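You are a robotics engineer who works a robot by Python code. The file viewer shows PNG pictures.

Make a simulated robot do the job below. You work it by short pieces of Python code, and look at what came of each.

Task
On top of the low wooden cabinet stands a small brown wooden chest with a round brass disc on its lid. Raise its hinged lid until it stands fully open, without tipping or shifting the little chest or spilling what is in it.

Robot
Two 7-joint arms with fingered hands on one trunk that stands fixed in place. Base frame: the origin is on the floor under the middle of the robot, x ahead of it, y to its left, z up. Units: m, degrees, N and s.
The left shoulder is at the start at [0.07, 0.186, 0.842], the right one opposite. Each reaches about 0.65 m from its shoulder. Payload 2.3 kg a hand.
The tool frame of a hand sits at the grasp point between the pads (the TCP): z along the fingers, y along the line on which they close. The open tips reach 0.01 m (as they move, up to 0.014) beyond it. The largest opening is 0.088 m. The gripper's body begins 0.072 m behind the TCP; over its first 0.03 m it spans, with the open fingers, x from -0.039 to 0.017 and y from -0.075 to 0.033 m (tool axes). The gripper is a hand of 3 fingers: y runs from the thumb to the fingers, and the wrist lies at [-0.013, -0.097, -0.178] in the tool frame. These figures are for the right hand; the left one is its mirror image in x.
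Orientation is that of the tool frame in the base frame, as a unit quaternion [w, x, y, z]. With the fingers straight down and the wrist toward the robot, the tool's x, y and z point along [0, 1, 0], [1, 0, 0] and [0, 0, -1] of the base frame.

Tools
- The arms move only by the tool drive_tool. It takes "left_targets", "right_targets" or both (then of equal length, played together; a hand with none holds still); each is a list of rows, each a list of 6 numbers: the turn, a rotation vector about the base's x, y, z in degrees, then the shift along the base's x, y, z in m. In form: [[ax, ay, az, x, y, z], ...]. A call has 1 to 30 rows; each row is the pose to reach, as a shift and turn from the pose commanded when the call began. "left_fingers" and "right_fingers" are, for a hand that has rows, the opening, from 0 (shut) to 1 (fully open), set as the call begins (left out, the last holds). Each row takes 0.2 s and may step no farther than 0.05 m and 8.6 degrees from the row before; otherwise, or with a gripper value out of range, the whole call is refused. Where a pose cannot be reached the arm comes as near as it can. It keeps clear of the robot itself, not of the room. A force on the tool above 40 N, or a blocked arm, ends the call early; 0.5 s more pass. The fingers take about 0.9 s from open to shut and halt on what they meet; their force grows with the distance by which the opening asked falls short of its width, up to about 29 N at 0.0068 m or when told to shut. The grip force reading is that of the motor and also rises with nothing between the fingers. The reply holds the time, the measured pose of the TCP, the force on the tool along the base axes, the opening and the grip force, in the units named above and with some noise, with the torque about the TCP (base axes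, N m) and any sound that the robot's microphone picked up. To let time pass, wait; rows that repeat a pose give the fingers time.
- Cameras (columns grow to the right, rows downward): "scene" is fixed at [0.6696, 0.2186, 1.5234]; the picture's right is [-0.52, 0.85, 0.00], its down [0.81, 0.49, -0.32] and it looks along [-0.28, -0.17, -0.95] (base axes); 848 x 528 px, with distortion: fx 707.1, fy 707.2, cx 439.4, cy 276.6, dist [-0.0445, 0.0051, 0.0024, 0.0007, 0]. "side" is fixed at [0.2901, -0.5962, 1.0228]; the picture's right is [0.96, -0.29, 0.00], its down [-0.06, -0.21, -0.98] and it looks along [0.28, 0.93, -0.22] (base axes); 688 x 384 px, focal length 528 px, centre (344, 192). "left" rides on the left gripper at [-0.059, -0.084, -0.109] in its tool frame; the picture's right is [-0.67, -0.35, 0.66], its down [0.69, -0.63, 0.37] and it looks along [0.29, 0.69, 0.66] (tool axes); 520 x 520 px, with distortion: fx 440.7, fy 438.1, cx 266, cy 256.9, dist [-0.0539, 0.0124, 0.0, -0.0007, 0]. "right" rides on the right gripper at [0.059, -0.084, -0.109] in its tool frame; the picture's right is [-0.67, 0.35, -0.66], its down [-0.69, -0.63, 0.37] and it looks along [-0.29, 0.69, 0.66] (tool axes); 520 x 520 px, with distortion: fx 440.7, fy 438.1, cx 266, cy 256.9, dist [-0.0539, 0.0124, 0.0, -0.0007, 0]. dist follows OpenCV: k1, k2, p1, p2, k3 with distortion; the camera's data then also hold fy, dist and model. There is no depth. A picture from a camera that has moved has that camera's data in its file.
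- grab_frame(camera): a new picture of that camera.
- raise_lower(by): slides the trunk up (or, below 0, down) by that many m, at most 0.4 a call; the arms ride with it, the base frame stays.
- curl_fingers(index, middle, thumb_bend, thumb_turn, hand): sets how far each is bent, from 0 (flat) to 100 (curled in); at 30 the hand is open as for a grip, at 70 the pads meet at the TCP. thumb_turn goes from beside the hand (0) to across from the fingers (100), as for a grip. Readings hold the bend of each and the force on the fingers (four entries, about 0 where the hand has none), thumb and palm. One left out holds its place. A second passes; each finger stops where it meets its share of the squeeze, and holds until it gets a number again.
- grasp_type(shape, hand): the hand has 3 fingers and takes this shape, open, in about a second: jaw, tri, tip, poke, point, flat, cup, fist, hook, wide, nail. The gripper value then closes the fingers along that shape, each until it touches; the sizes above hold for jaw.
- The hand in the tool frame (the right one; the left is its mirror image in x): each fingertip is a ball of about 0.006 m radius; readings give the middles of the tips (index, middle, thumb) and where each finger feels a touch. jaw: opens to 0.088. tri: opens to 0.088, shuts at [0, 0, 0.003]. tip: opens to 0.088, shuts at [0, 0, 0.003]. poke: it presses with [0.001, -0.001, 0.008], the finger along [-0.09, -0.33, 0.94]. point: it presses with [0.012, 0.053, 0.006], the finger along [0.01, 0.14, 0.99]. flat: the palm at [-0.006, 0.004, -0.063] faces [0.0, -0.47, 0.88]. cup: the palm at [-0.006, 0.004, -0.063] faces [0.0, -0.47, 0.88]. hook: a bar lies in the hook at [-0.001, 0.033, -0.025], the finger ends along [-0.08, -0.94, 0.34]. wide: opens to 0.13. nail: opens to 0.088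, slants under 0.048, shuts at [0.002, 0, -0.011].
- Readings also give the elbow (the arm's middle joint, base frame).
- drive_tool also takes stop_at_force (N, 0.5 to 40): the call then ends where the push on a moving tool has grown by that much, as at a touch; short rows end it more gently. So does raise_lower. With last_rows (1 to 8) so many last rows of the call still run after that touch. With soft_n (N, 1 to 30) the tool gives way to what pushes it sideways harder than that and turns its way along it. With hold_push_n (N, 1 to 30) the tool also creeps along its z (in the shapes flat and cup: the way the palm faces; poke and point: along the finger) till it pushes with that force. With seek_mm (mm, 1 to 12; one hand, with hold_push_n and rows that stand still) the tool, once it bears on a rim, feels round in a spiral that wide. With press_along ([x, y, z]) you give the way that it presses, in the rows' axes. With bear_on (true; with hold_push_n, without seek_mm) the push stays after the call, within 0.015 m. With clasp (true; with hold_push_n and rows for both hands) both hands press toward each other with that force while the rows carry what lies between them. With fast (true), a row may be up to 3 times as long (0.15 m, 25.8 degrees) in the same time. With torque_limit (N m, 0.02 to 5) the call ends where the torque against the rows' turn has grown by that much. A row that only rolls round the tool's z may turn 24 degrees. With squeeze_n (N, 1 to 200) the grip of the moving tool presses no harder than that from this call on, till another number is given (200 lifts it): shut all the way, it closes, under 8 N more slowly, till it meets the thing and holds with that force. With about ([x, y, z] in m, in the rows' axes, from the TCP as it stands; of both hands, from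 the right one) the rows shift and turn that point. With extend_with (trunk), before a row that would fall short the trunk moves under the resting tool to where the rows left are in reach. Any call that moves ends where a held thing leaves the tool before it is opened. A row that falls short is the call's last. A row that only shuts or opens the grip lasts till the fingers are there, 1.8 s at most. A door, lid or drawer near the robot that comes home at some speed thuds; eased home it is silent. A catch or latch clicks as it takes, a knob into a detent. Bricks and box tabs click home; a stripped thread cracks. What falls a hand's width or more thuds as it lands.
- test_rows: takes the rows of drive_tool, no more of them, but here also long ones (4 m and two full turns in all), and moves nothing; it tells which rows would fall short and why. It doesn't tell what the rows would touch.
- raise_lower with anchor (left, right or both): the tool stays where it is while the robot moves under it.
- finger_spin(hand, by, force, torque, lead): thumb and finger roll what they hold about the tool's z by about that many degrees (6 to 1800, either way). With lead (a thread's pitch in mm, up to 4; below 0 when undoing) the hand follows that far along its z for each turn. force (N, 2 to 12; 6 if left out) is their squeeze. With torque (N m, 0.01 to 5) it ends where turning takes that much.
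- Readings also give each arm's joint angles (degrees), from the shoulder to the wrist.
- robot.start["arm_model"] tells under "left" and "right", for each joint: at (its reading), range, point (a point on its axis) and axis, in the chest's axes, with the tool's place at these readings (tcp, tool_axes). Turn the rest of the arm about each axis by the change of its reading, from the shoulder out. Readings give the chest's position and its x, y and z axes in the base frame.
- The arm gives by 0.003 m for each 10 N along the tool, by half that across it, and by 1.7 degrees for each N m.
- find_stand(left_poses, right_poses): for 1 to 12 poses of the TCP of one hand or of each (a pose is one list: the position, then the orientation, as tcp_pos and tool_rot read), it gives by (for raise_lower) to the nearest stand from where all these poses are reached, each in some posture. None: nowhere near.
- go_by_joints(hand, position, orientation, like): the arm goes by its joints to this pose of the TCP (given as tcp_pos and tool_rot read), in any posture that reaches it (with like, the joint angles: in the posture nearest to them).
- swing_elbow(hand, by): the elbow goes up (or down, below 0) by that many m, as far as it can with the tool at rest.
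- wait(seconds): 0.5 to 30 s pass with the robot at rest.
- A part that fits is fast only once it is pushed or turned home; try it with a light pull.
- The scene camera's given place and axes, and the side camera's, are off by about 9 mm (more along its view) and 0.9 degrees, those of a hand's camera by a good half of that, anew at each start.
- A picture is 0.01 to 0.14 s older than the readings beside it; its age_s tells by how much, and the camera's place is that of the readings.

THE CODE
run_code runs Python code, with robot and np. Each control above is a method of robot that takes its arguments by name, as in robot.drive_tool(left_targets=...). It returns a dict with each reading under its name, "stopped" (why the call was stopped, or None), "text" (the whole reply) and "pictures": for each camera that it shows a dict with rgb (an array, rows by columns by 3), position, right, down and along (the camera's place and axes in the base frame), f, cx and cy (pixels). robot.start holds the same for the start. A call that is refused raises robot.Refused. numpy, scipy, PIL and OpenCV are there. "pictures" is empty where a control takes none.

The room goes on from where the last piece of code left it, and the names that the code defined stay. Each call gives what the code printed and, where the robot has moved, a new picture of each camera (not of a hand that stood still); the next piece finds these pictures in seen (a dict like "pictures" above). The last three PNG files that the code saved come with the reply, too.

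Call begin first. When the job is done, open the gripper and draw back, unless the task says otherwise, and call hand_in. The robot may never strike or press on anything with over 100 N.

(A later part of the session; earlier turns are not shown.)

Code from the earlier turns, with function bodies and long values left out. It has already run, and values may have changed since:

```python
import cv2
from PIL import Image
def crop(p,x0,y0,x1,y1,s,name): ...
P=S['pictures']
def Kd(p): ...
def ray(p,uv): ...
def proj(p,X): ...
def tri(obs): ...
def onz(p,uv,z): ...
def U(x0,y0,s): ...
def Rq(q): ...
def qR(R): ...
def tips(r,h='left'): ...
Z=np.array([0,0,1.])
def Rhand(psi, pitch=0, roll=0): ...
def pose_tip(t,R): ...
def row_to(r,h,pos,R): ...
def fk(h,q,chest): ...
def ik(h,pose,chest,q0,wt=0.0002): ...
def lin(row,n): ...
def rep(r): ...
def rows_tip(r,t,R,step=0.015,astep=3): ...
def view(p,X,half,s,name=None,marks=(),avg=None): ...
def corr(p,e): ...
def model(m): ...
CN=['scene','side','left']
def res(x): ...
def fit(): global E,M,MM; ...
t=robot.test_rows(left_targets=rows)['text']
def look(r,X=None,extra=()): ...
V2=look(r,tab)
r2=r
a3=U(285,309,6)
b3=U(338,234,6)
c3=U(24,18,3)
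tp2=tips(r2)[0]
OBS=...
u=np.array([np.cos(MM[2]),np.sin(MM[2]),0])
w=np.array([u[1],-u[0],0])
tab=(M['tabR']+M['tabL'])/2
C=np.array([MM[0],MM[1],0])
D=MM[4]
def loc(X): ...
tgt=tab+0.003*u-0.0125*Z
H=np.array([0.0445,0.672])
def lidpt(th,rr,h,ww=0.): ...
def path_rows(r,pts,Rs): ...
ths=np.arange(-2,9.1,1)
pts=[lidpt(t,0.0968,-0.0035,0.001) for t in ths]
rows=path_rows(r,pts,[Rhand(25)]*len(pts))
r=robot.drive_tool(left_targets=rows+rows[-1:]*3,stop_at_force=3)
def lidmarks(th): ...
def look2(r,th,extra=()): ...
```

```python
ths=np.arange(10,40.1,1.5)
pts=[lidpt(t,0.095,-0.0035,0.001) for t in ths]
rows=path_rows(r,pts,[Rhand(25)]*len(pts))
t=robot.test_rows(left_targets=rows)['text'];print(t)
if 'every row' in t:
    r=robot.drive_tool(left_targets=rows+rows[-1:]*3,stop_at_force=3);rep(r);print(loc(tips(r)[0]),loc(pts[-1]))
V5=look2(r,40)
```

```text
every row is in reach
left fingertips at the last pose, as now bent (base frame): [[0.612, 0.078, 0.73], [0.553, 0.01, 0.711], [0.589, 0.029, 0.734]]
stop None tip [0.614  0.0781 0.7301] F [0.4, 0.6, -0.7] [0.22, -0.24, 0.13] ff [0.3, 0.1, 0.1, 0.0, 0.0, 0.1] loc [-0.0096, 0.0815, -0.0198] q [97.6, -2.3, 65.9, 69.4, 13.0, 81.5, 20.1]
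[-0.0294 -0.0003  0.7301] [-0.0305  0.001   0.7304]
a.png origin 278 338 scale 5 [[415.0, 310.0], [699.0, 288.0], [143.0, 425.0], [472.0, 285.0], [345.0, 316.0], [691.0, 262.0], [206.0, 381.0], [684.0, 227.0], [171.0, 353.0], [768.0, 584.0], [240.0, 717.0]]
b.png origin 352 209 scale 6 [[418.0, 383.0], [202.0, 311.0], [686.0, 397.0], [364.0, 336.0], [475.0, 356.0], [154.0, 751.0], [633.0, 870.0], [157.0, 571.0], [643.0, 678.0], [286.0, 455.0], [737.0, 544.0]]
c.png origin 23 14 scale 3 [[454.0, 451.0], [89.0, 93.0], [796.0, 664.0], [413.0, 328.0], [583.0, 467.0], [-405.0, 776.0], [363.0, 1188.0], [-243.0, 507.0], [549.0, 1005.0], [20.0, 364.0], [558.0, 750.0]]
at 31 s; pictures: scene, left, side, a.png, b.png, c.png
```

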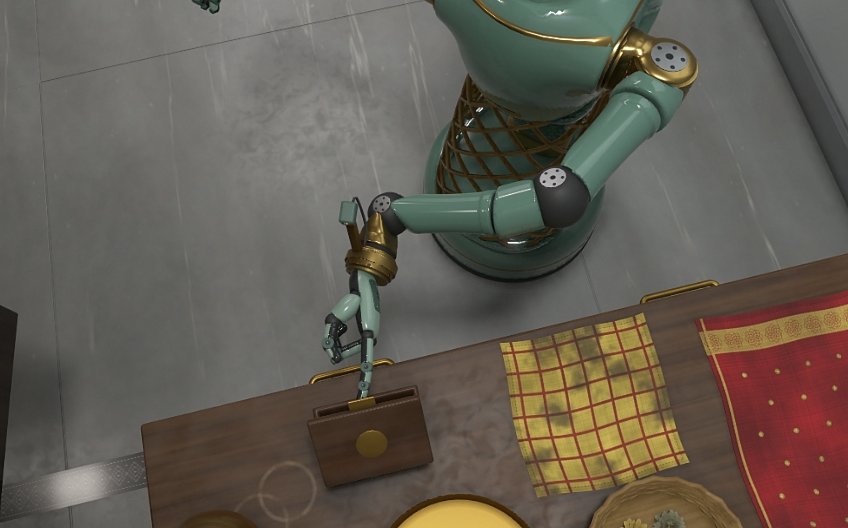

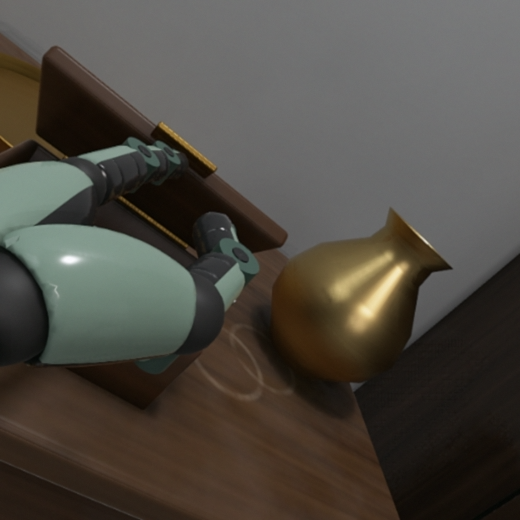

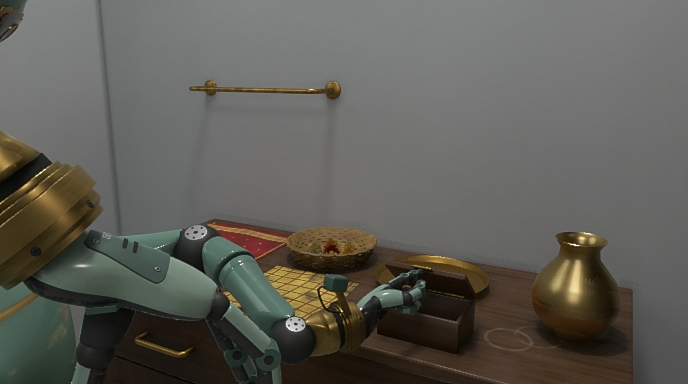

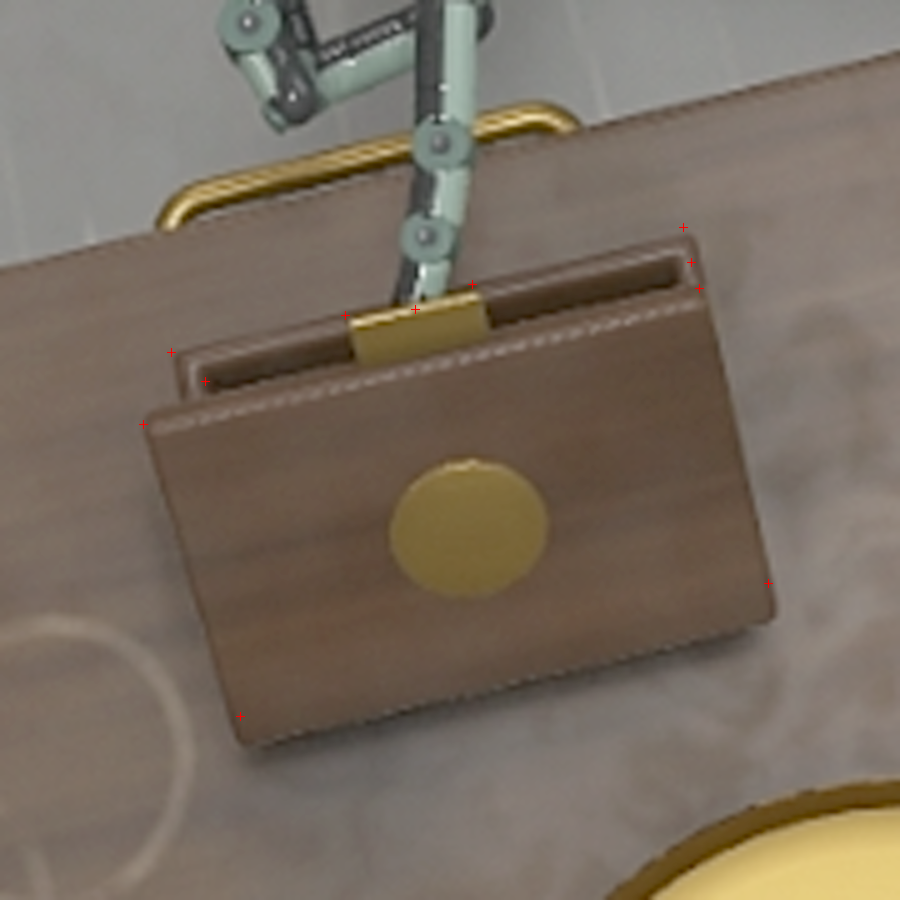

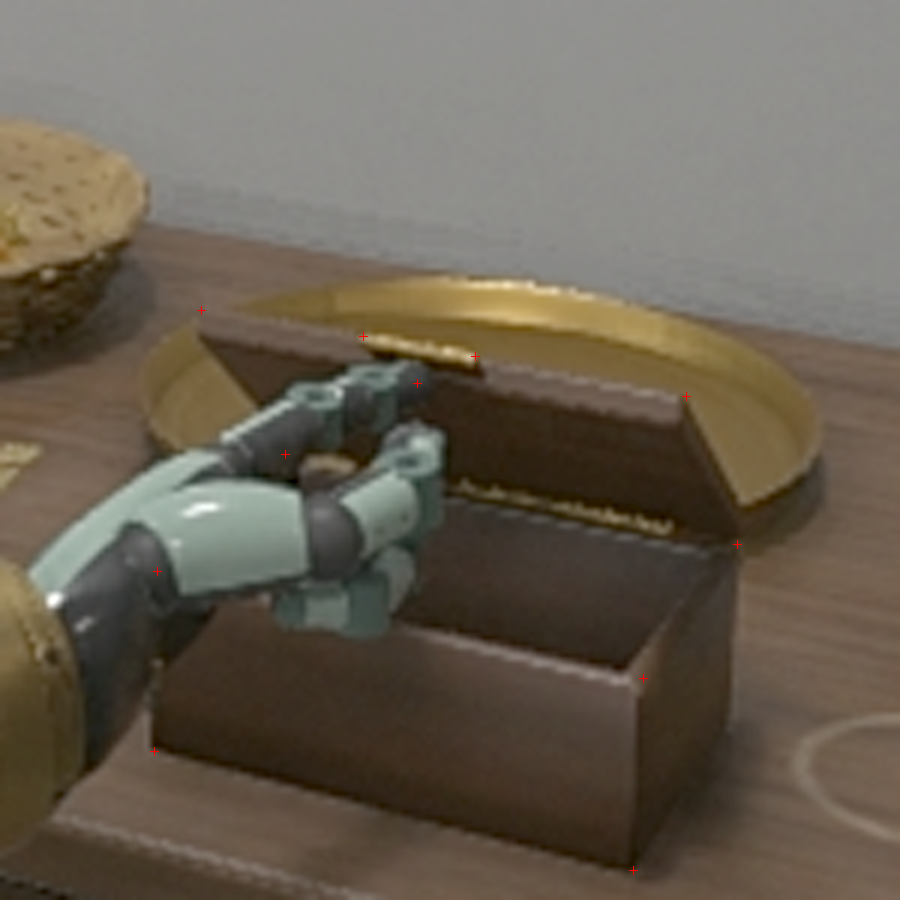

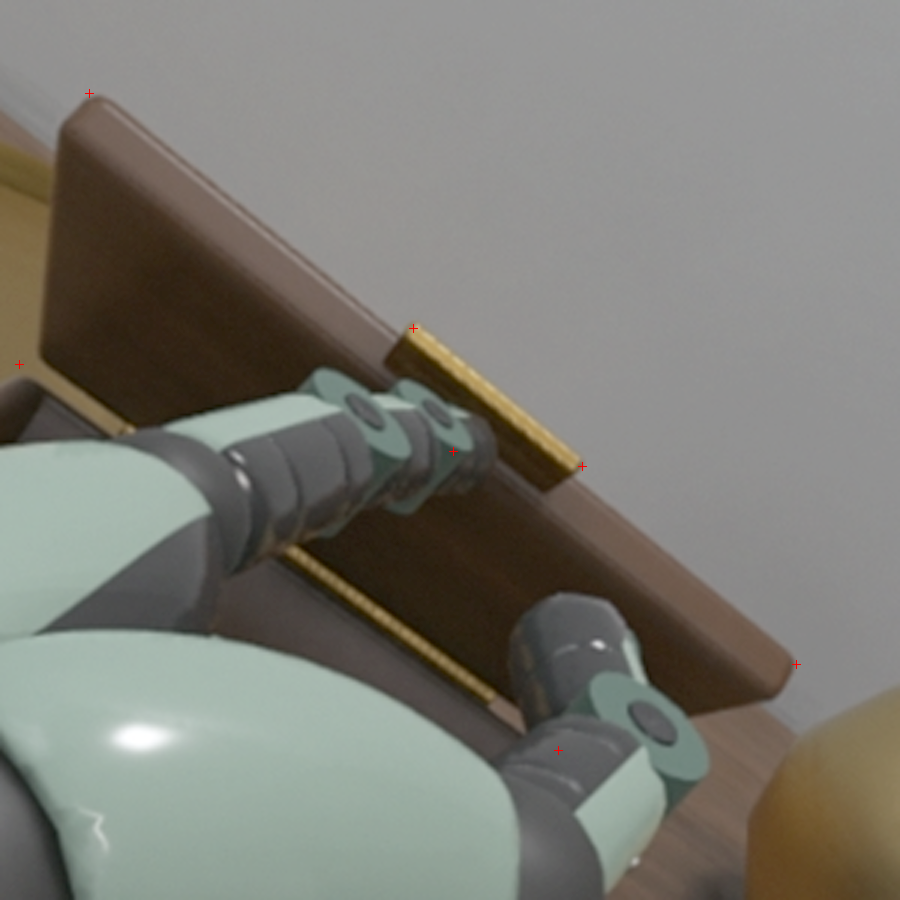

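```python
ths=np.arange(42,72.1,1.5)
pts=[lidpt(t,0.094,-0.0035,0.001) for t in ths]
rows=path_rows(r,pts,[Rhand(25)]*len(pts))
t=robot.test_rows(left_targets=rows)['text'];print(t)
if 'every row' in t:
    r=robot.drive_tool(left_targets=rows+rows[-1:]*3,stop_at_force=2.5);rep(r);print(loc(tips(r)[0]),loc(pts[-1]))
V6=look2(r,72)
```

```text
every row is in reach
left fingertips at the last pose, as now bent (base frame): [[0.643, 0.107, 0.76], [0.582, 0.039, 0.742], [0.619, 0.058, 0.764]]
stop None tip [0.6434 0.1082 0.7598] F [0.6, -0.1, -0.9] [0.09, 0.02, -0.29] ff [0.0, 0.0, 0.0, 0.1, 0.0, 0.1] loc [-0.0096, 0.0815, -0.0198] q [101.0, 2.0, 66.6, 65.0, 14.7, 71.9, 16.5]
[ 0.0127 -0.0006  0.7598] [0.0121 0.001  0.7603]
a.png origin 278 338 scale 5 [[443.0, 479.0], [742.0, 463.0], [160.0, 608.0], [507.0, 480.0], [373.0, 513.0], [691.0, 262.0], [206.0, 381.0], [684.0, 227.0], [171.0, 353.0], [768.0, 584.0], [240.0, 717.0]]
b.png origin 352 209 scale 6 [[476.0, 222.0], [267.0, 180.0], [737.0, 253.0], [433.0, 174.0], [540.0, 190.0], [154.0, 751.0], [633.0, 870.0], [157.0, 571.0], [643.0, 678.0], [286.0, 455.0], [737.0, 544.0]]
c.png origin 24 10 scale 3 [[453.0, 453.0], [69.0, 136.0], [769.0, 690.0], [417.0, 328.0], [581.0, 462.0], [-726.0, 1120.0], [216.0, 1504.0], [-573.0, 837.0], [412.0, 1325.0], [-169.0, 561.0], [459.0, 954.0]]
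at 36 s; pictures: scene, left, side, a.png, b.png, c.png
```

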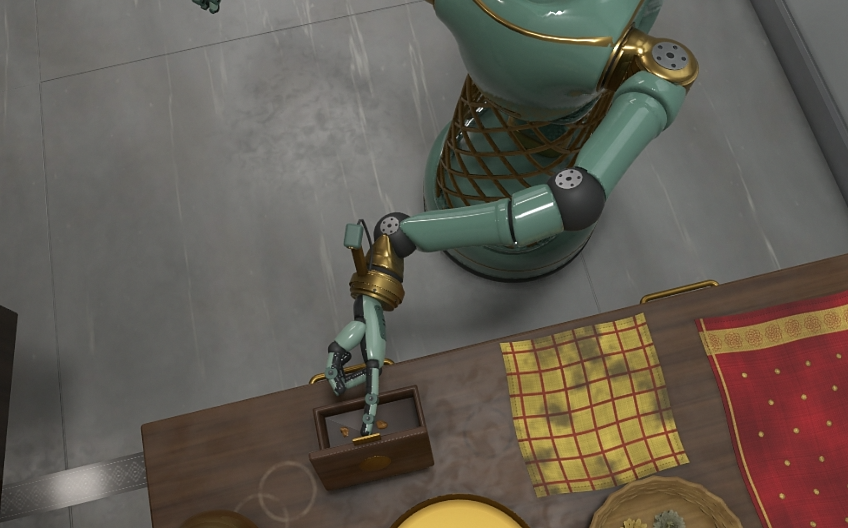

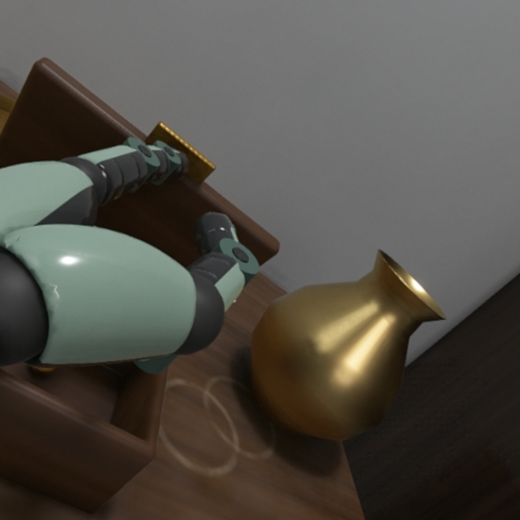

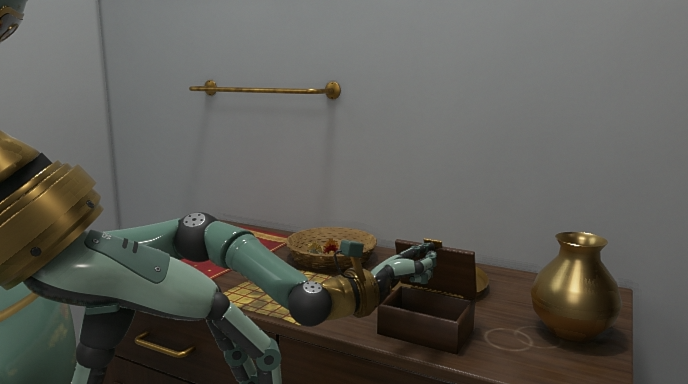

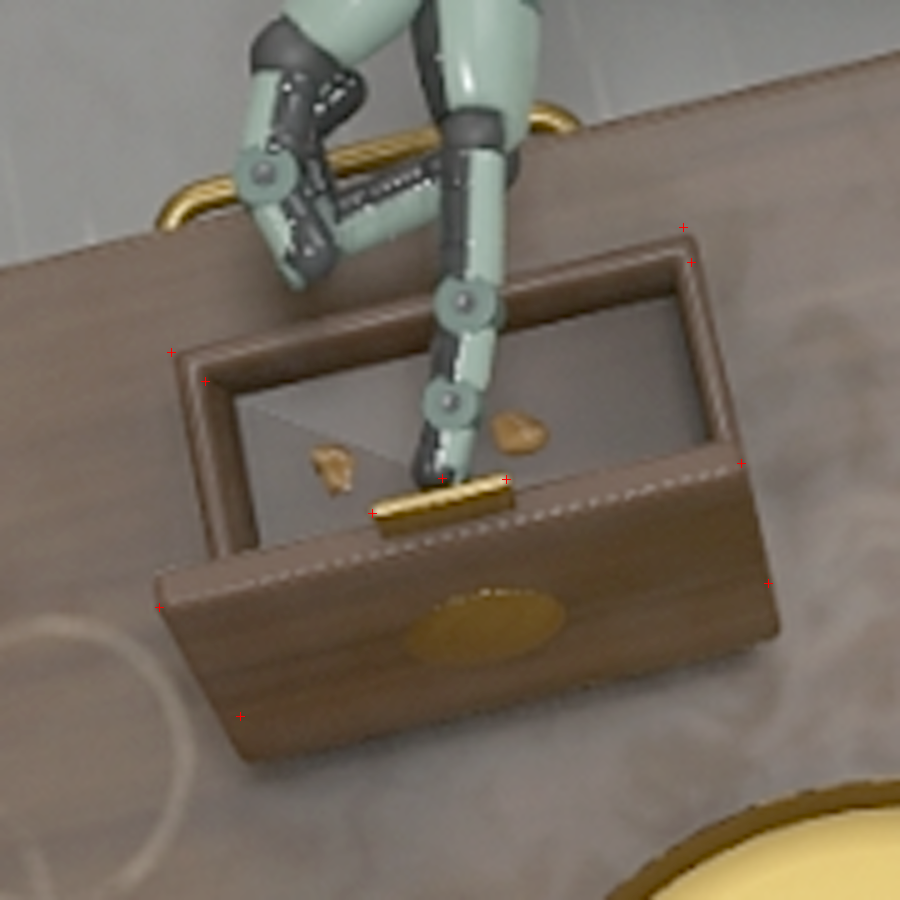

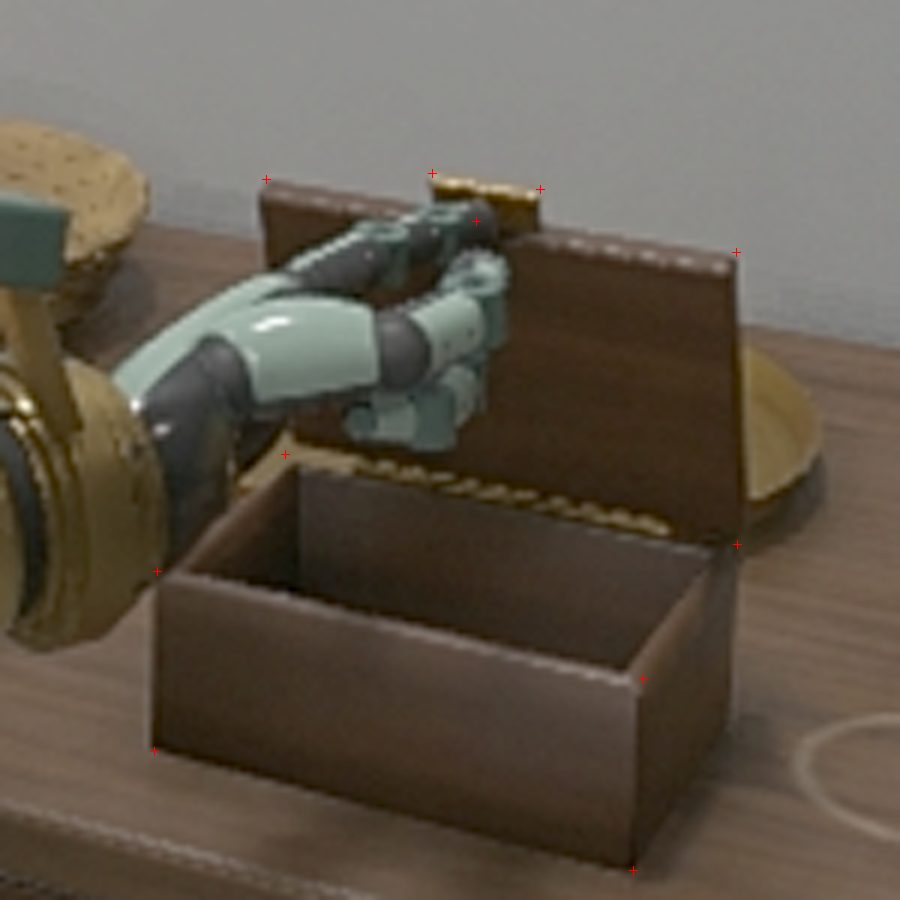

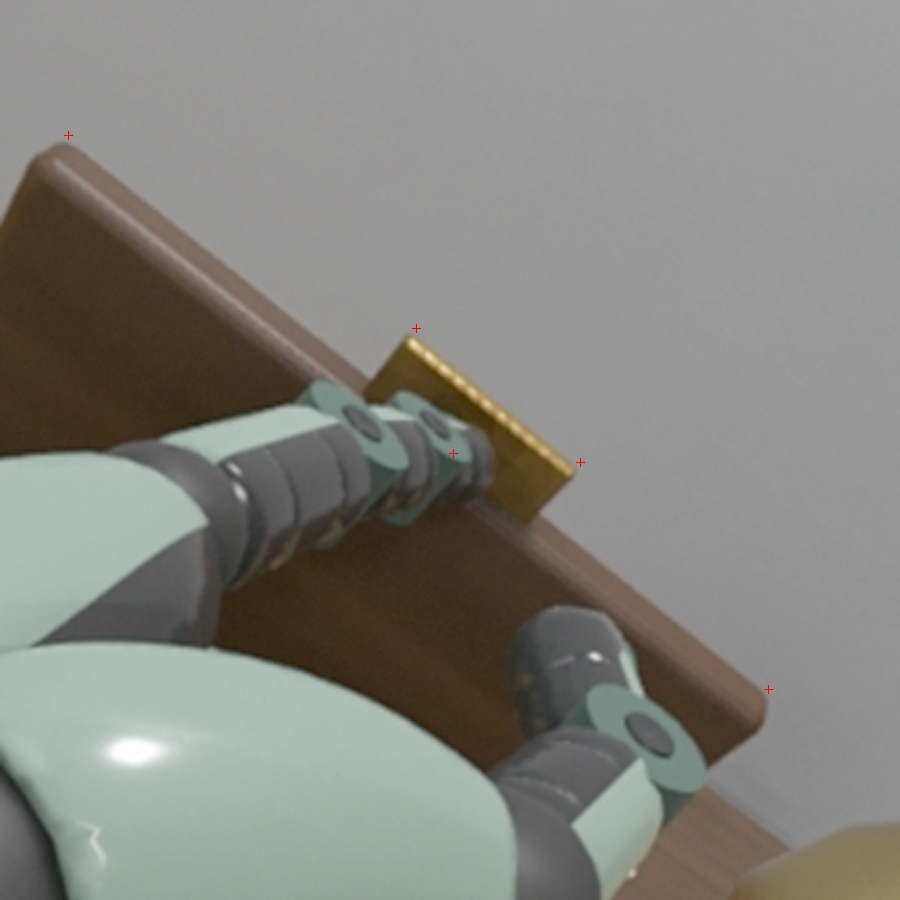

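```python
ths=np.arange(73,90.1,0.75)
pts=[lidpt(t,0.0935,-0.0035,0.001) for t in ths]
rows=path_rows(r,pts,[Rhand(25)]*len(pts))
t=robot.test_rows(left_targets=rows)['text'];print(t)
if 'every row' in t:
    r=robot.drive_tool(left_targets=rows+rows[-1:]*3,stop_at_force=2.5);rep(r);print(loc(tips(r)[0]),loc(pts[-1]))
V7=look2(r,90)
```

```text
every row is in reach
left fingertips at the last pose, as now bent (base frame): [[0.663, 0.126, 0.766], [0.603, 0.057, 0.748], [0.64, 0.076, 0.77]]
stop None tip [0.6621 0.1228 0.7654] F [0.2, -0.3, 0.9] [0.0, -0.38, 0.08] ff [0.0, 0.0, 0.1, 0.0, 0.0, 0.0] loc [-0.0101, 0.0794, -0.0201] q [100.9, 2.8, 66.6, 58.8, 15.4, 65.1, 15.1]
[0.0363 0.0024 0.7654] [0.0402 0.001  0.7655]
a.png origin 278 338 scale 5 [[449.0, 590.0], [772.0, 590.0], [183.0, 738.0], [537.0, 627.0], [401.0, 661.0], [691.0, 262.0], [206.0, 381.0], [684.0, 227.0], [171.0, 353.0], [768.0, 584.0], [240.0, 717.0]]
b.png origin 352 209 scale 6 [[518.0, 178.0], [305.0, 146.0], [765.0, 215.0], [473.0, 130.0], [578.0, 145.0], [154.0, 751.0], [633.0, 870.0], [157.0, 571.0], [643.0, 678.0], [286.0, 455.0], [737.0, 544.0]]
c.png origin 26 16 scale 3 [[452.0, 451.0], [37.0, 131.0], [740.0, 684.0], [395.0, 310.0], [557.0, 442.0], [-1008.0, 1316.0], [125.0, 1688.0], [-858.0, 1012.0], [338.0, 1512.0], [-295.0, 624.0], [413.0, 1041.0]]
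at 41 s; pictures: scene, left, side, a.png, b.png, c.png
```

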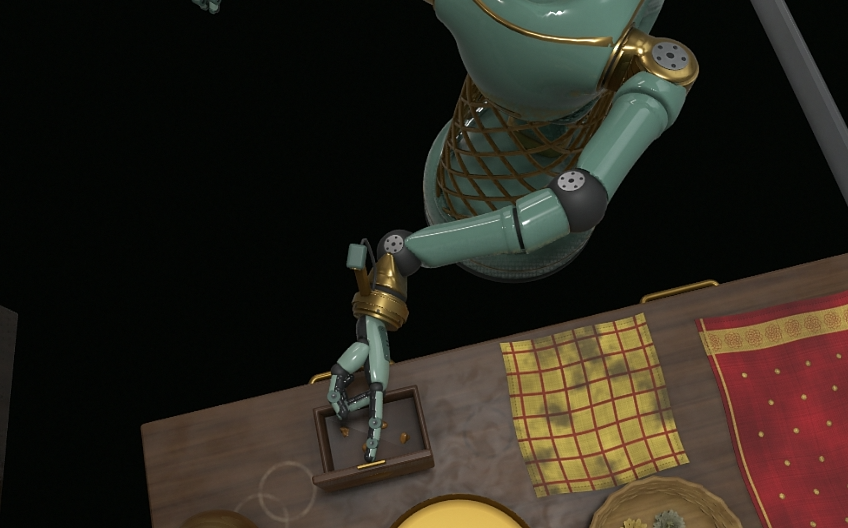

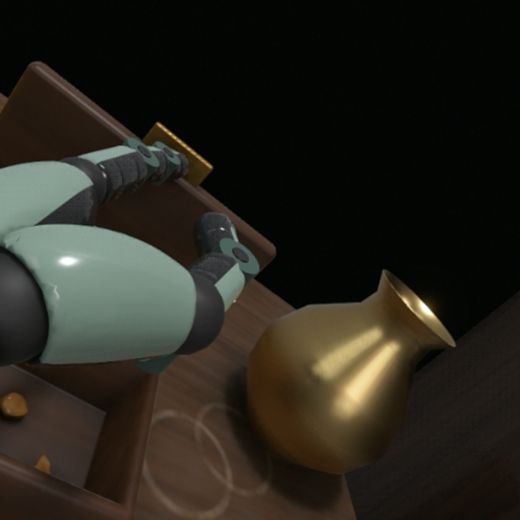

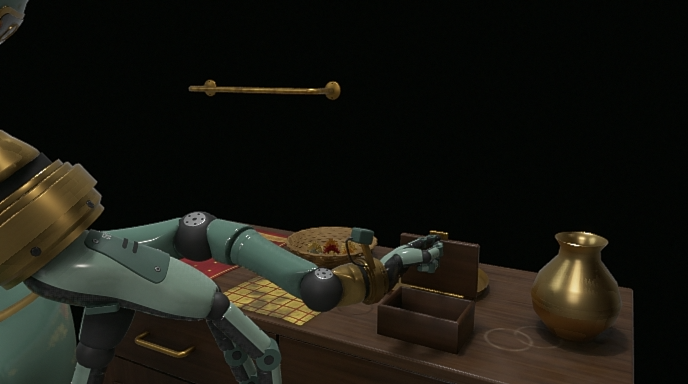

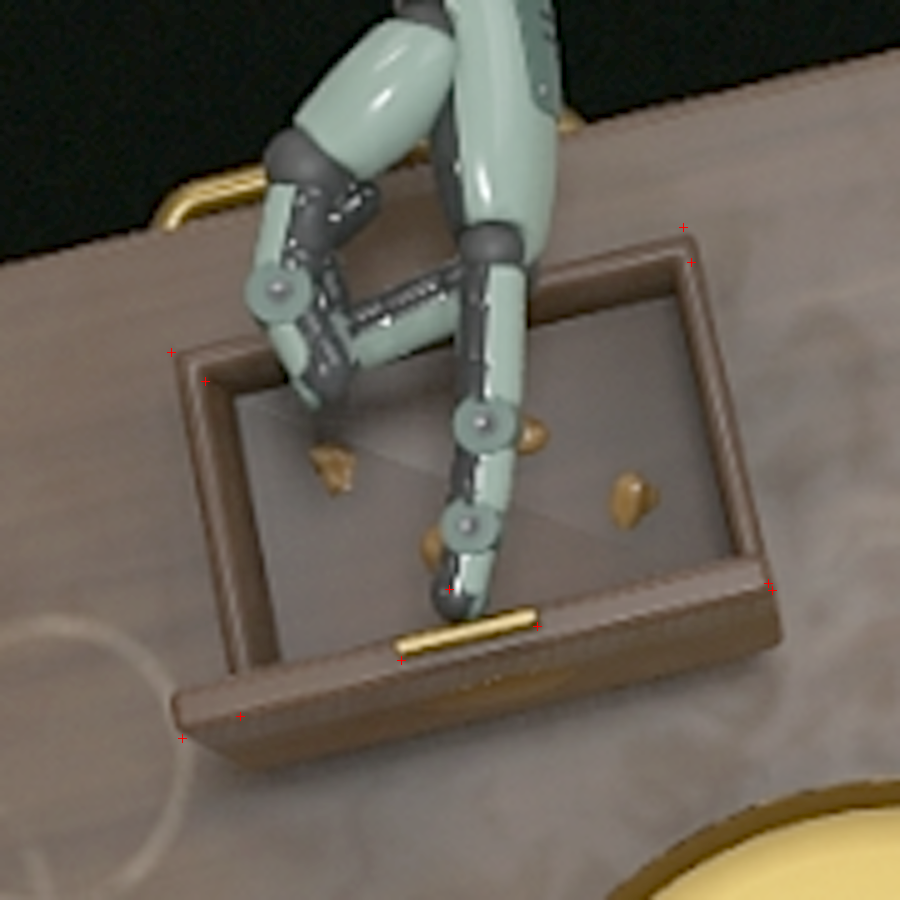

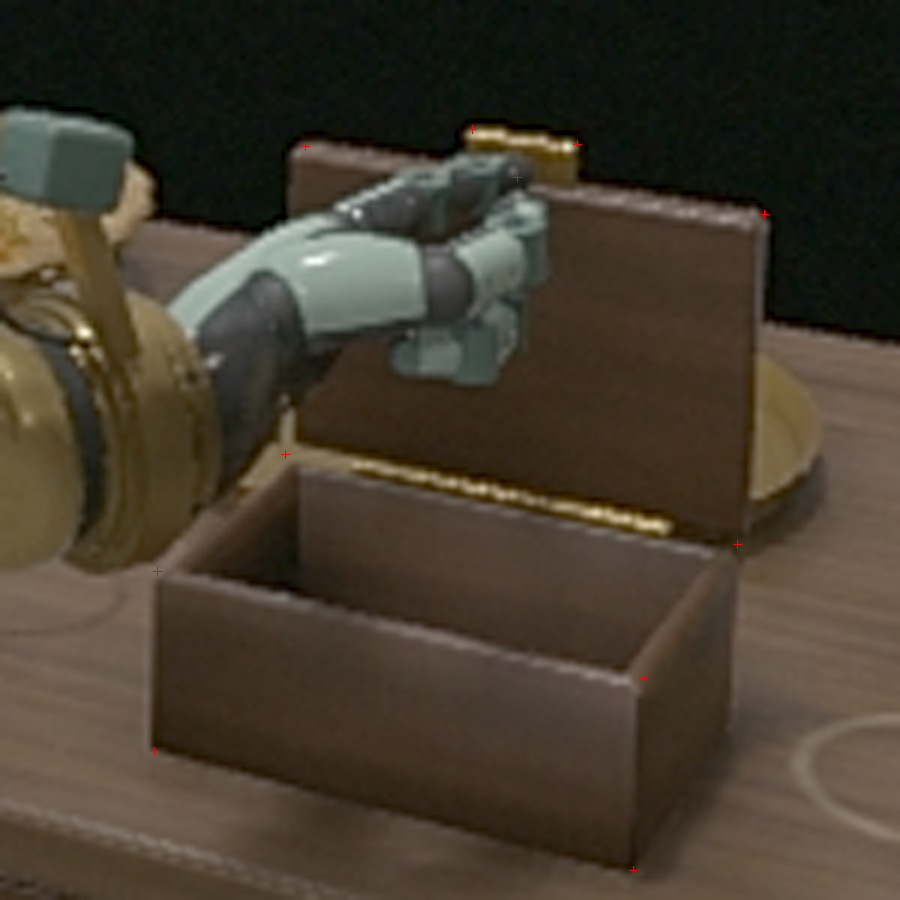

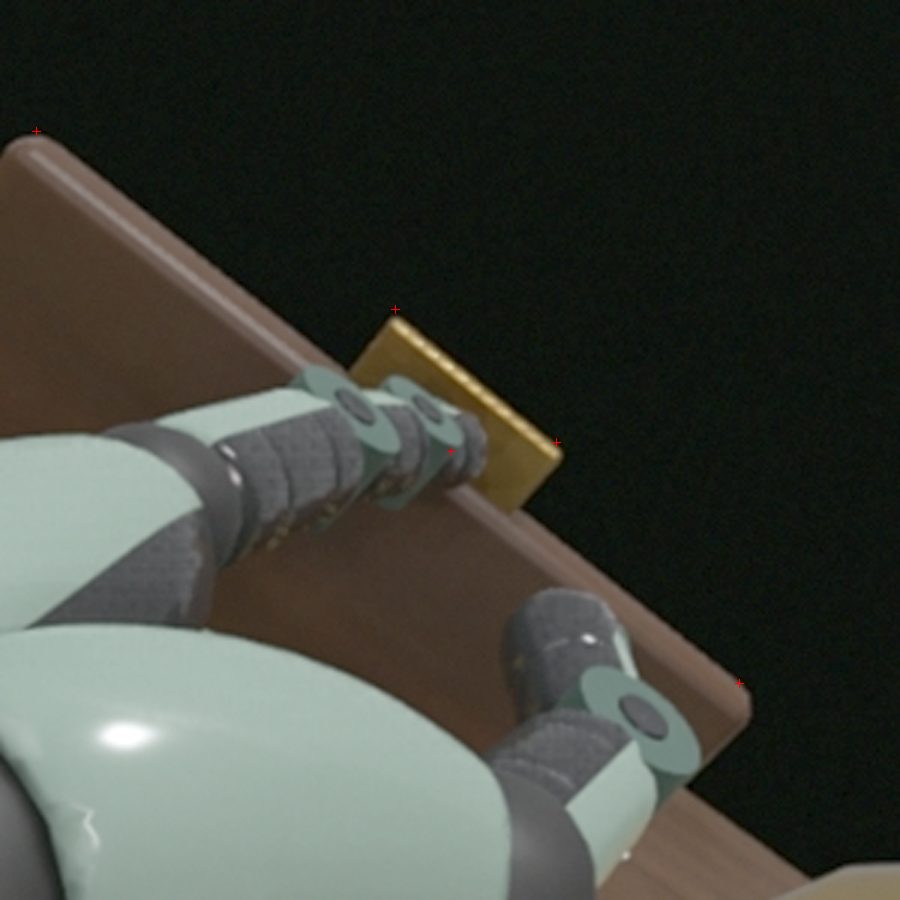

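```python
ths=np.arange(88.5,95.1,0.5)
pts=[lidpt(t,0.0935,-0.0035,0.001) for t in ths]
rows=path_rows(r,pts,[Rhand(25)]*len(pts))
t=robot.test_rows(left_targets=rows)['text'];print(t)
if 'every row' in t:
    r=robot.drive_tool(left_targets=rows+rows[-1:]*3,stop_at_force=2.5);rep(r);print(loc(tips(r)[0]),loc(pts[-1]))
r=robot.wait(seconds=1.5);rep(r)
V8=look2(r,95)
```

```text
every row is in reach
left fingertips at the last pose, as now bent (base frame): [[0.671, 0.135, 0.766], [0.611, 0.067, 0.747], [0.648, 0.086, 0.769]]
stop None tip [0.6726 0.1341 0.7654] F [-1.0, 0.2, -0.7] [0.07, 0.13, -0.19] ff [0.0, 0.0, 0.0, 0.0, 0.0, 0.1] loc [-0.0101, 0.0794, -0.0201] q [100.2, 3.3, 65.9, 55.8, 14.5, 61.9, 15.3]
[0.0517 0.002  0.7654] [0.0492 0.001  0.7654]
stop None tip [0.6726 0.134  0.7654] F [0.4, 1.1, 0.3] [-0.08, 0.02, -0.01] ff [0.0, 0.0, 0.0, 0.1, 0.0, 0.0] loc [-0.0101, 0.0794, -0.0201] q [100.2, 3.3, 65.9, 55.8, 14.5, 61.9, 15.3]
a.png origin 278 338 scale 5 [[466.0, 662.0], [781.0, 627.0], [190.0, 775.0], [547.0, 669.0], [411.0, 704.0], [691.0, 262.0], [206.0, 381.0], [684.0, 227.0], [171.0, 353.0], [768.0, 584.0], [240.0, 717.0]]
b.png origin 352 209 scale 6 [[534.0, 162.0], [315.0, 143.0], [772.0, 210.0], [483.0, 124.0], [588.0, 139.0], [154.0, 751.0], [633.0, 870.0], [157.0, 571.0], [643.0, 678.0], [286.0, 455.0], [737.0, 544.0]]
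c.png origin 27 18 scale 3 [[453.0, 452.0], [20.0, 148.0], [739.0, 709.0], [390.0, 327.0], [555.0, 461.0], [-1193.0, 1466.0], [96.0, 1816.0], [-1025.0, 1135.0], [326.0, 1636.0], [-352.0, 670.0], [404.0, 1100.0]]
at 47 s; pictures: scene, left, side, a.png, b.png, c.png
```

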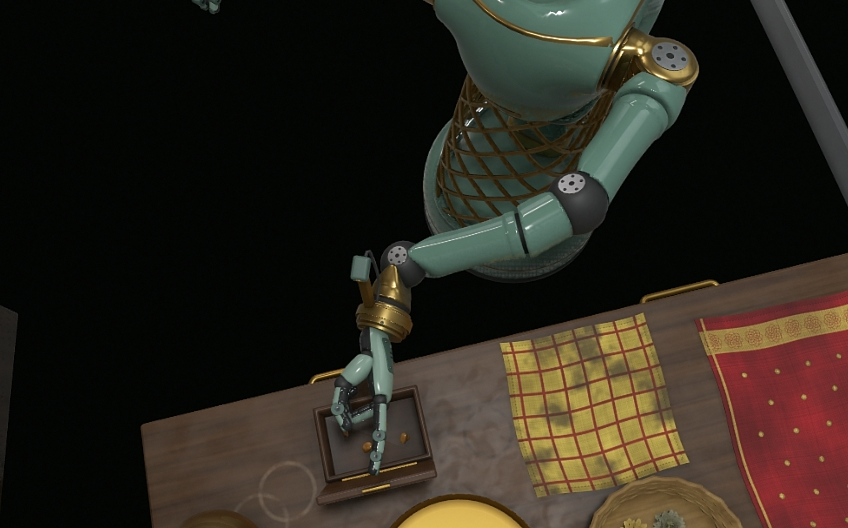

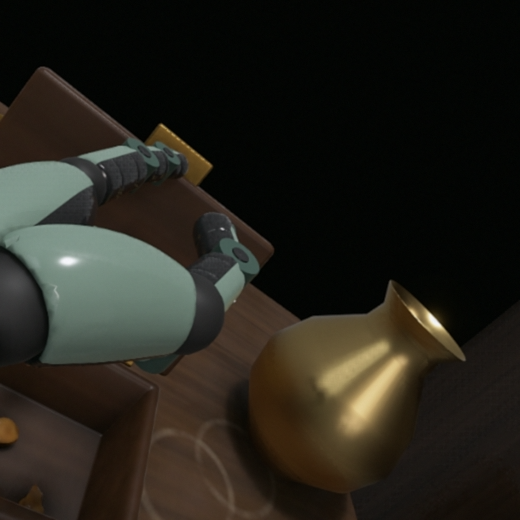

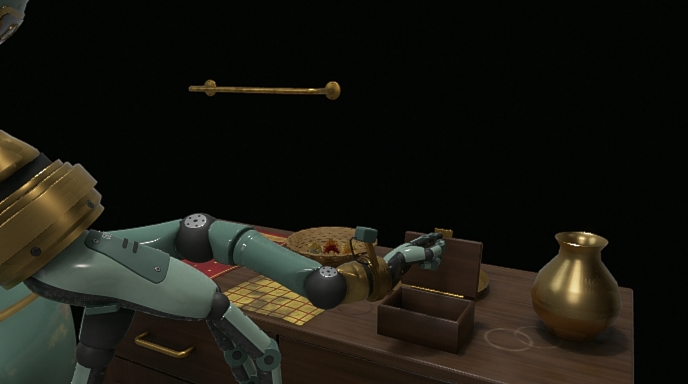

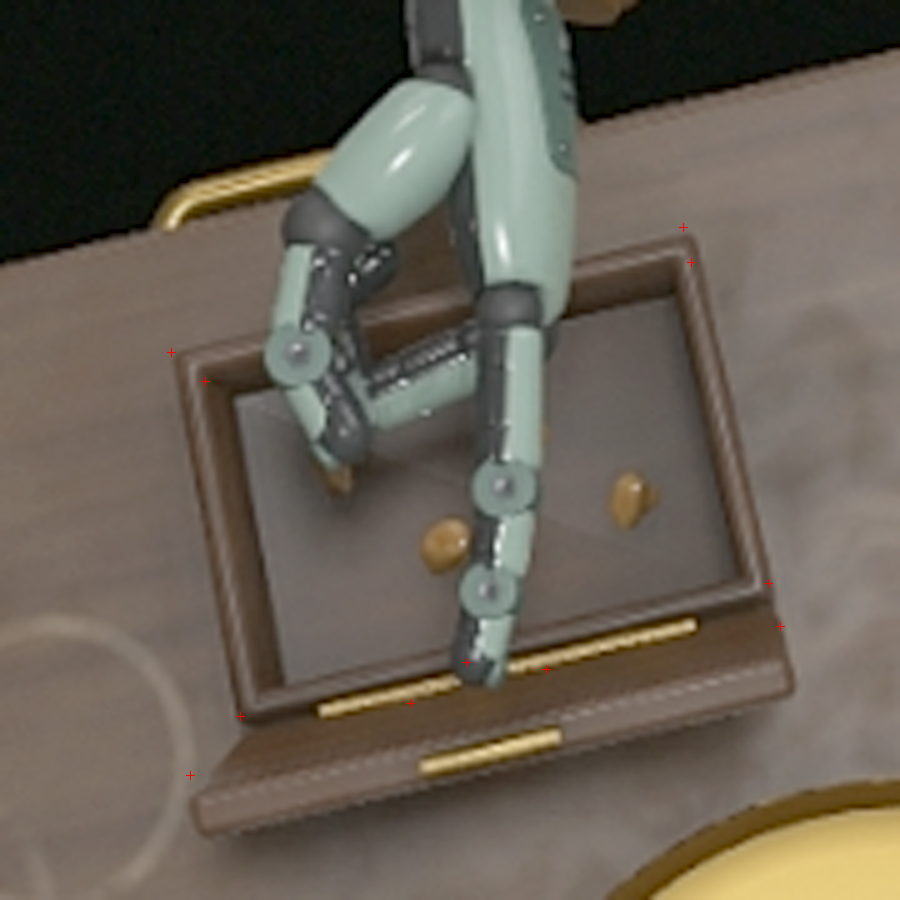

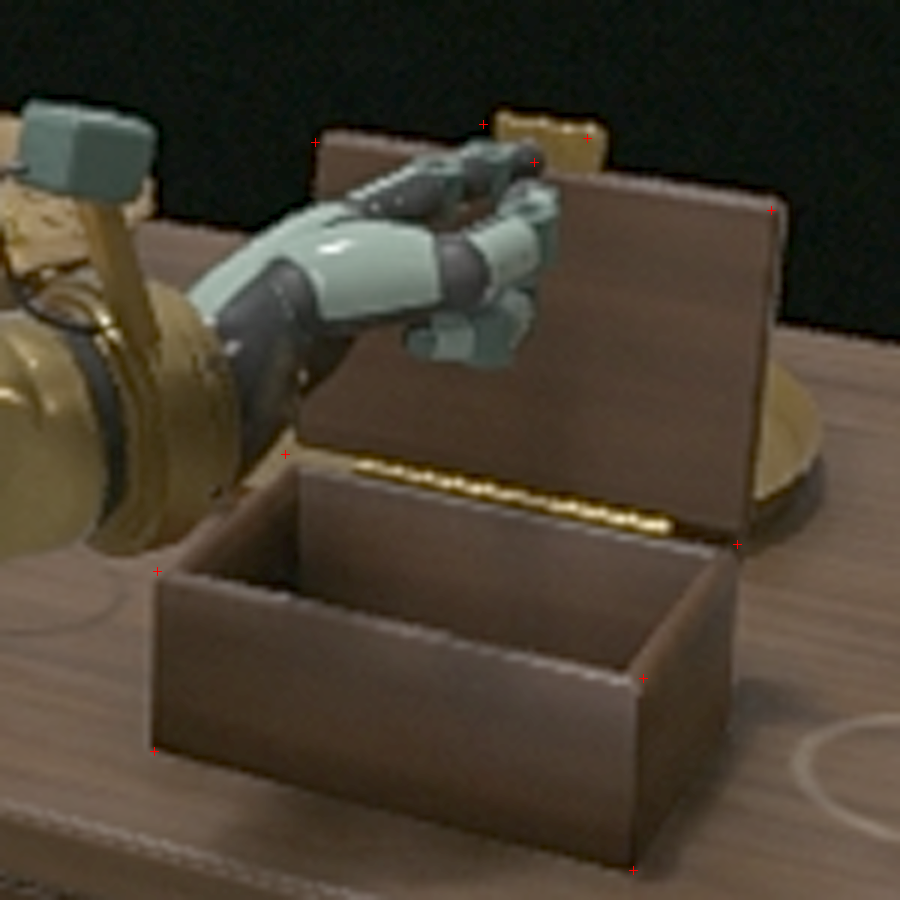

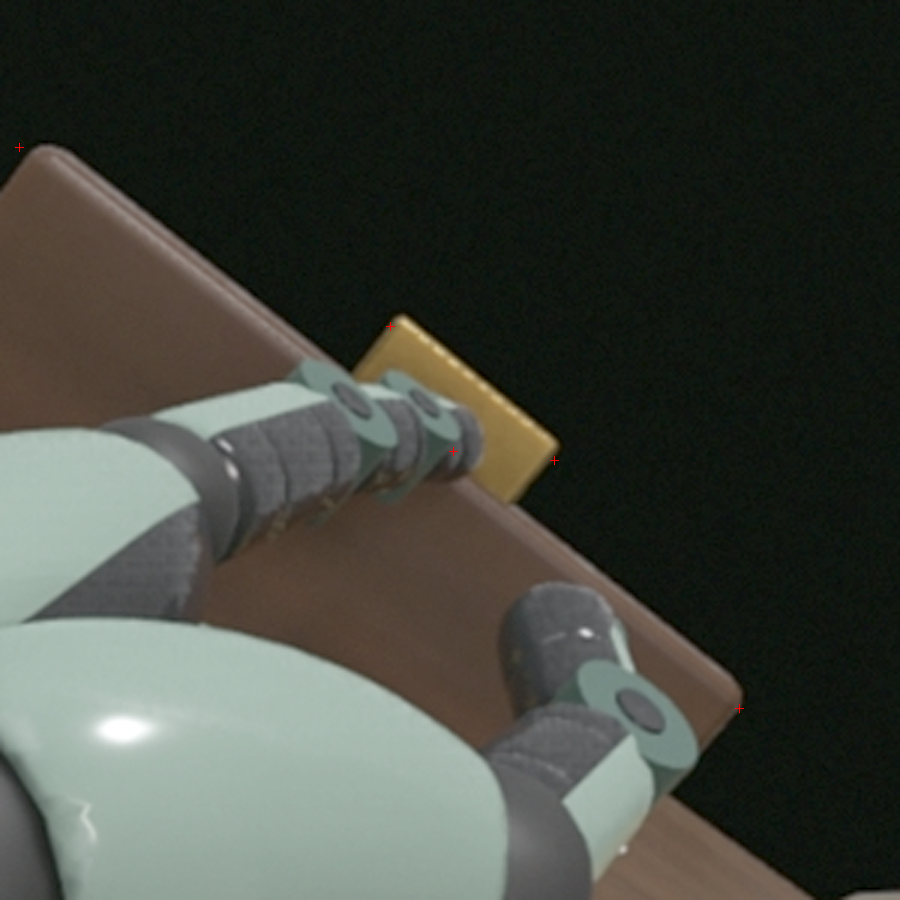

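```python
def tabpos(p):
    q=corr(p,E['scene']);im=p['rgb'].astype(float)
    c=proj(q,lidpt(103,0.1,0.004))[0];x0,y0=int(c[0])-22,int(c[1])-9
    s=im[y0:y0+18,x0:x0+44];m=np.clip(s[...,0]+s[...,1]-2*s[...,2]-90,0,None)
    yy,xx=np.mgrid[:18,:44];uv=np.array([(m*xx).sum()/m.sum()+x0,(m*yy).sum()/m.sum()+y0])
    ths=np.arange(90,120,0.1);d=[np.linalg.norm(proj(q,lidpt(t,0.099,0.0043))[0]-uv) for t in ths]
    return uv,round(ths[np.argmin(d)],1)
print('before',tabpos(V8['scene']))
rows=rows_tip(r,tips(r)[0]-0.13*u+0.07*Z,Rhand(20),step=0.008)
t=robot.test_rows(left_targets=rows)['text'];print(t)
if 'every row' in t:
    r=robot.drive_tool(left_targets=rows,stop_at_force=4);rep(r)
r=robot.wait(seconds=8)
V9=look2(r,103);print('after',tabpos(V9['scene']))
cs=[P['scene']['rgb'][345:528,230:530],V9['scene']['rgb'][345:528,230:530]]
cd=[P['side']['rgb'][201:384,330:630],V9['side']['rgb'][201:384,330:630]]
Image.fromarray(cv2.resize(np.vstack([np.hstack(cs),np.hstack(cd)]),None,fx=2.5,fy=2.5,interpolation=cv2.INTER_CUBIC)).save('c.png')
```

```text
before (array([376.5249, 487.5544]), np.float64(102.7))
every row is in reach
left fingertips at the last pose, as now bent (base frame): [[0.58, 0.043, 0.836], [0.514, -0.02, 0.818], [0.552, -0.004, 0.84]]
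stop None tip [0.5797 0.0423 0.8356] F [-0.6, -0.2, -0.3] None ff [0.0, 0.0, 0.0, 0.1, 0.0, 0.0] loc [-0.0101, 0.0794, -0.0201] q [113.9, -0.1, 75.8, 80.5, 25.2, 84.0, 9.0]
a.png origin 278 338 scale 5 [[299.0, -14.0], [794.0, 684.0], [204.0, 834.0], [563.0, 737.0], [426.0, 771.0], [691.0, 262.0], [206.0, 381.0], [684.0, 227.0], [171.0, 353.0], [768.0, 584.0], [240.0, 717.0]]
b.png origin 352 209 scale 6 [[363.0, 14.0], [331.0, 142.0], [782.0, 209.0], [499.0, 121.0], [602.0, 136.0], [154.0, 751.0], [633.0, 870.0], [157.0, 571.0], [643.0, 678.0], [286.0, 455.0], [737.0, 544.0]]
c.png origin 27 15 scale 3 [[451.0, 452.0], [24.0, 327.0], [465.0, 628.0], [240.0, 415.0], [340.0, 486.0], [-504.0, 1026.0], [108.0, 1261.0], [-400.0, 854.0], [228.0, 1134.0], [-194.0, 636.0], [276.0, 891.0]]
after (array([376.535 , 487.5891]), np.float64(102.7))
at 61 s; pictures: scene, left, side, a.png, b.png, c.png
```

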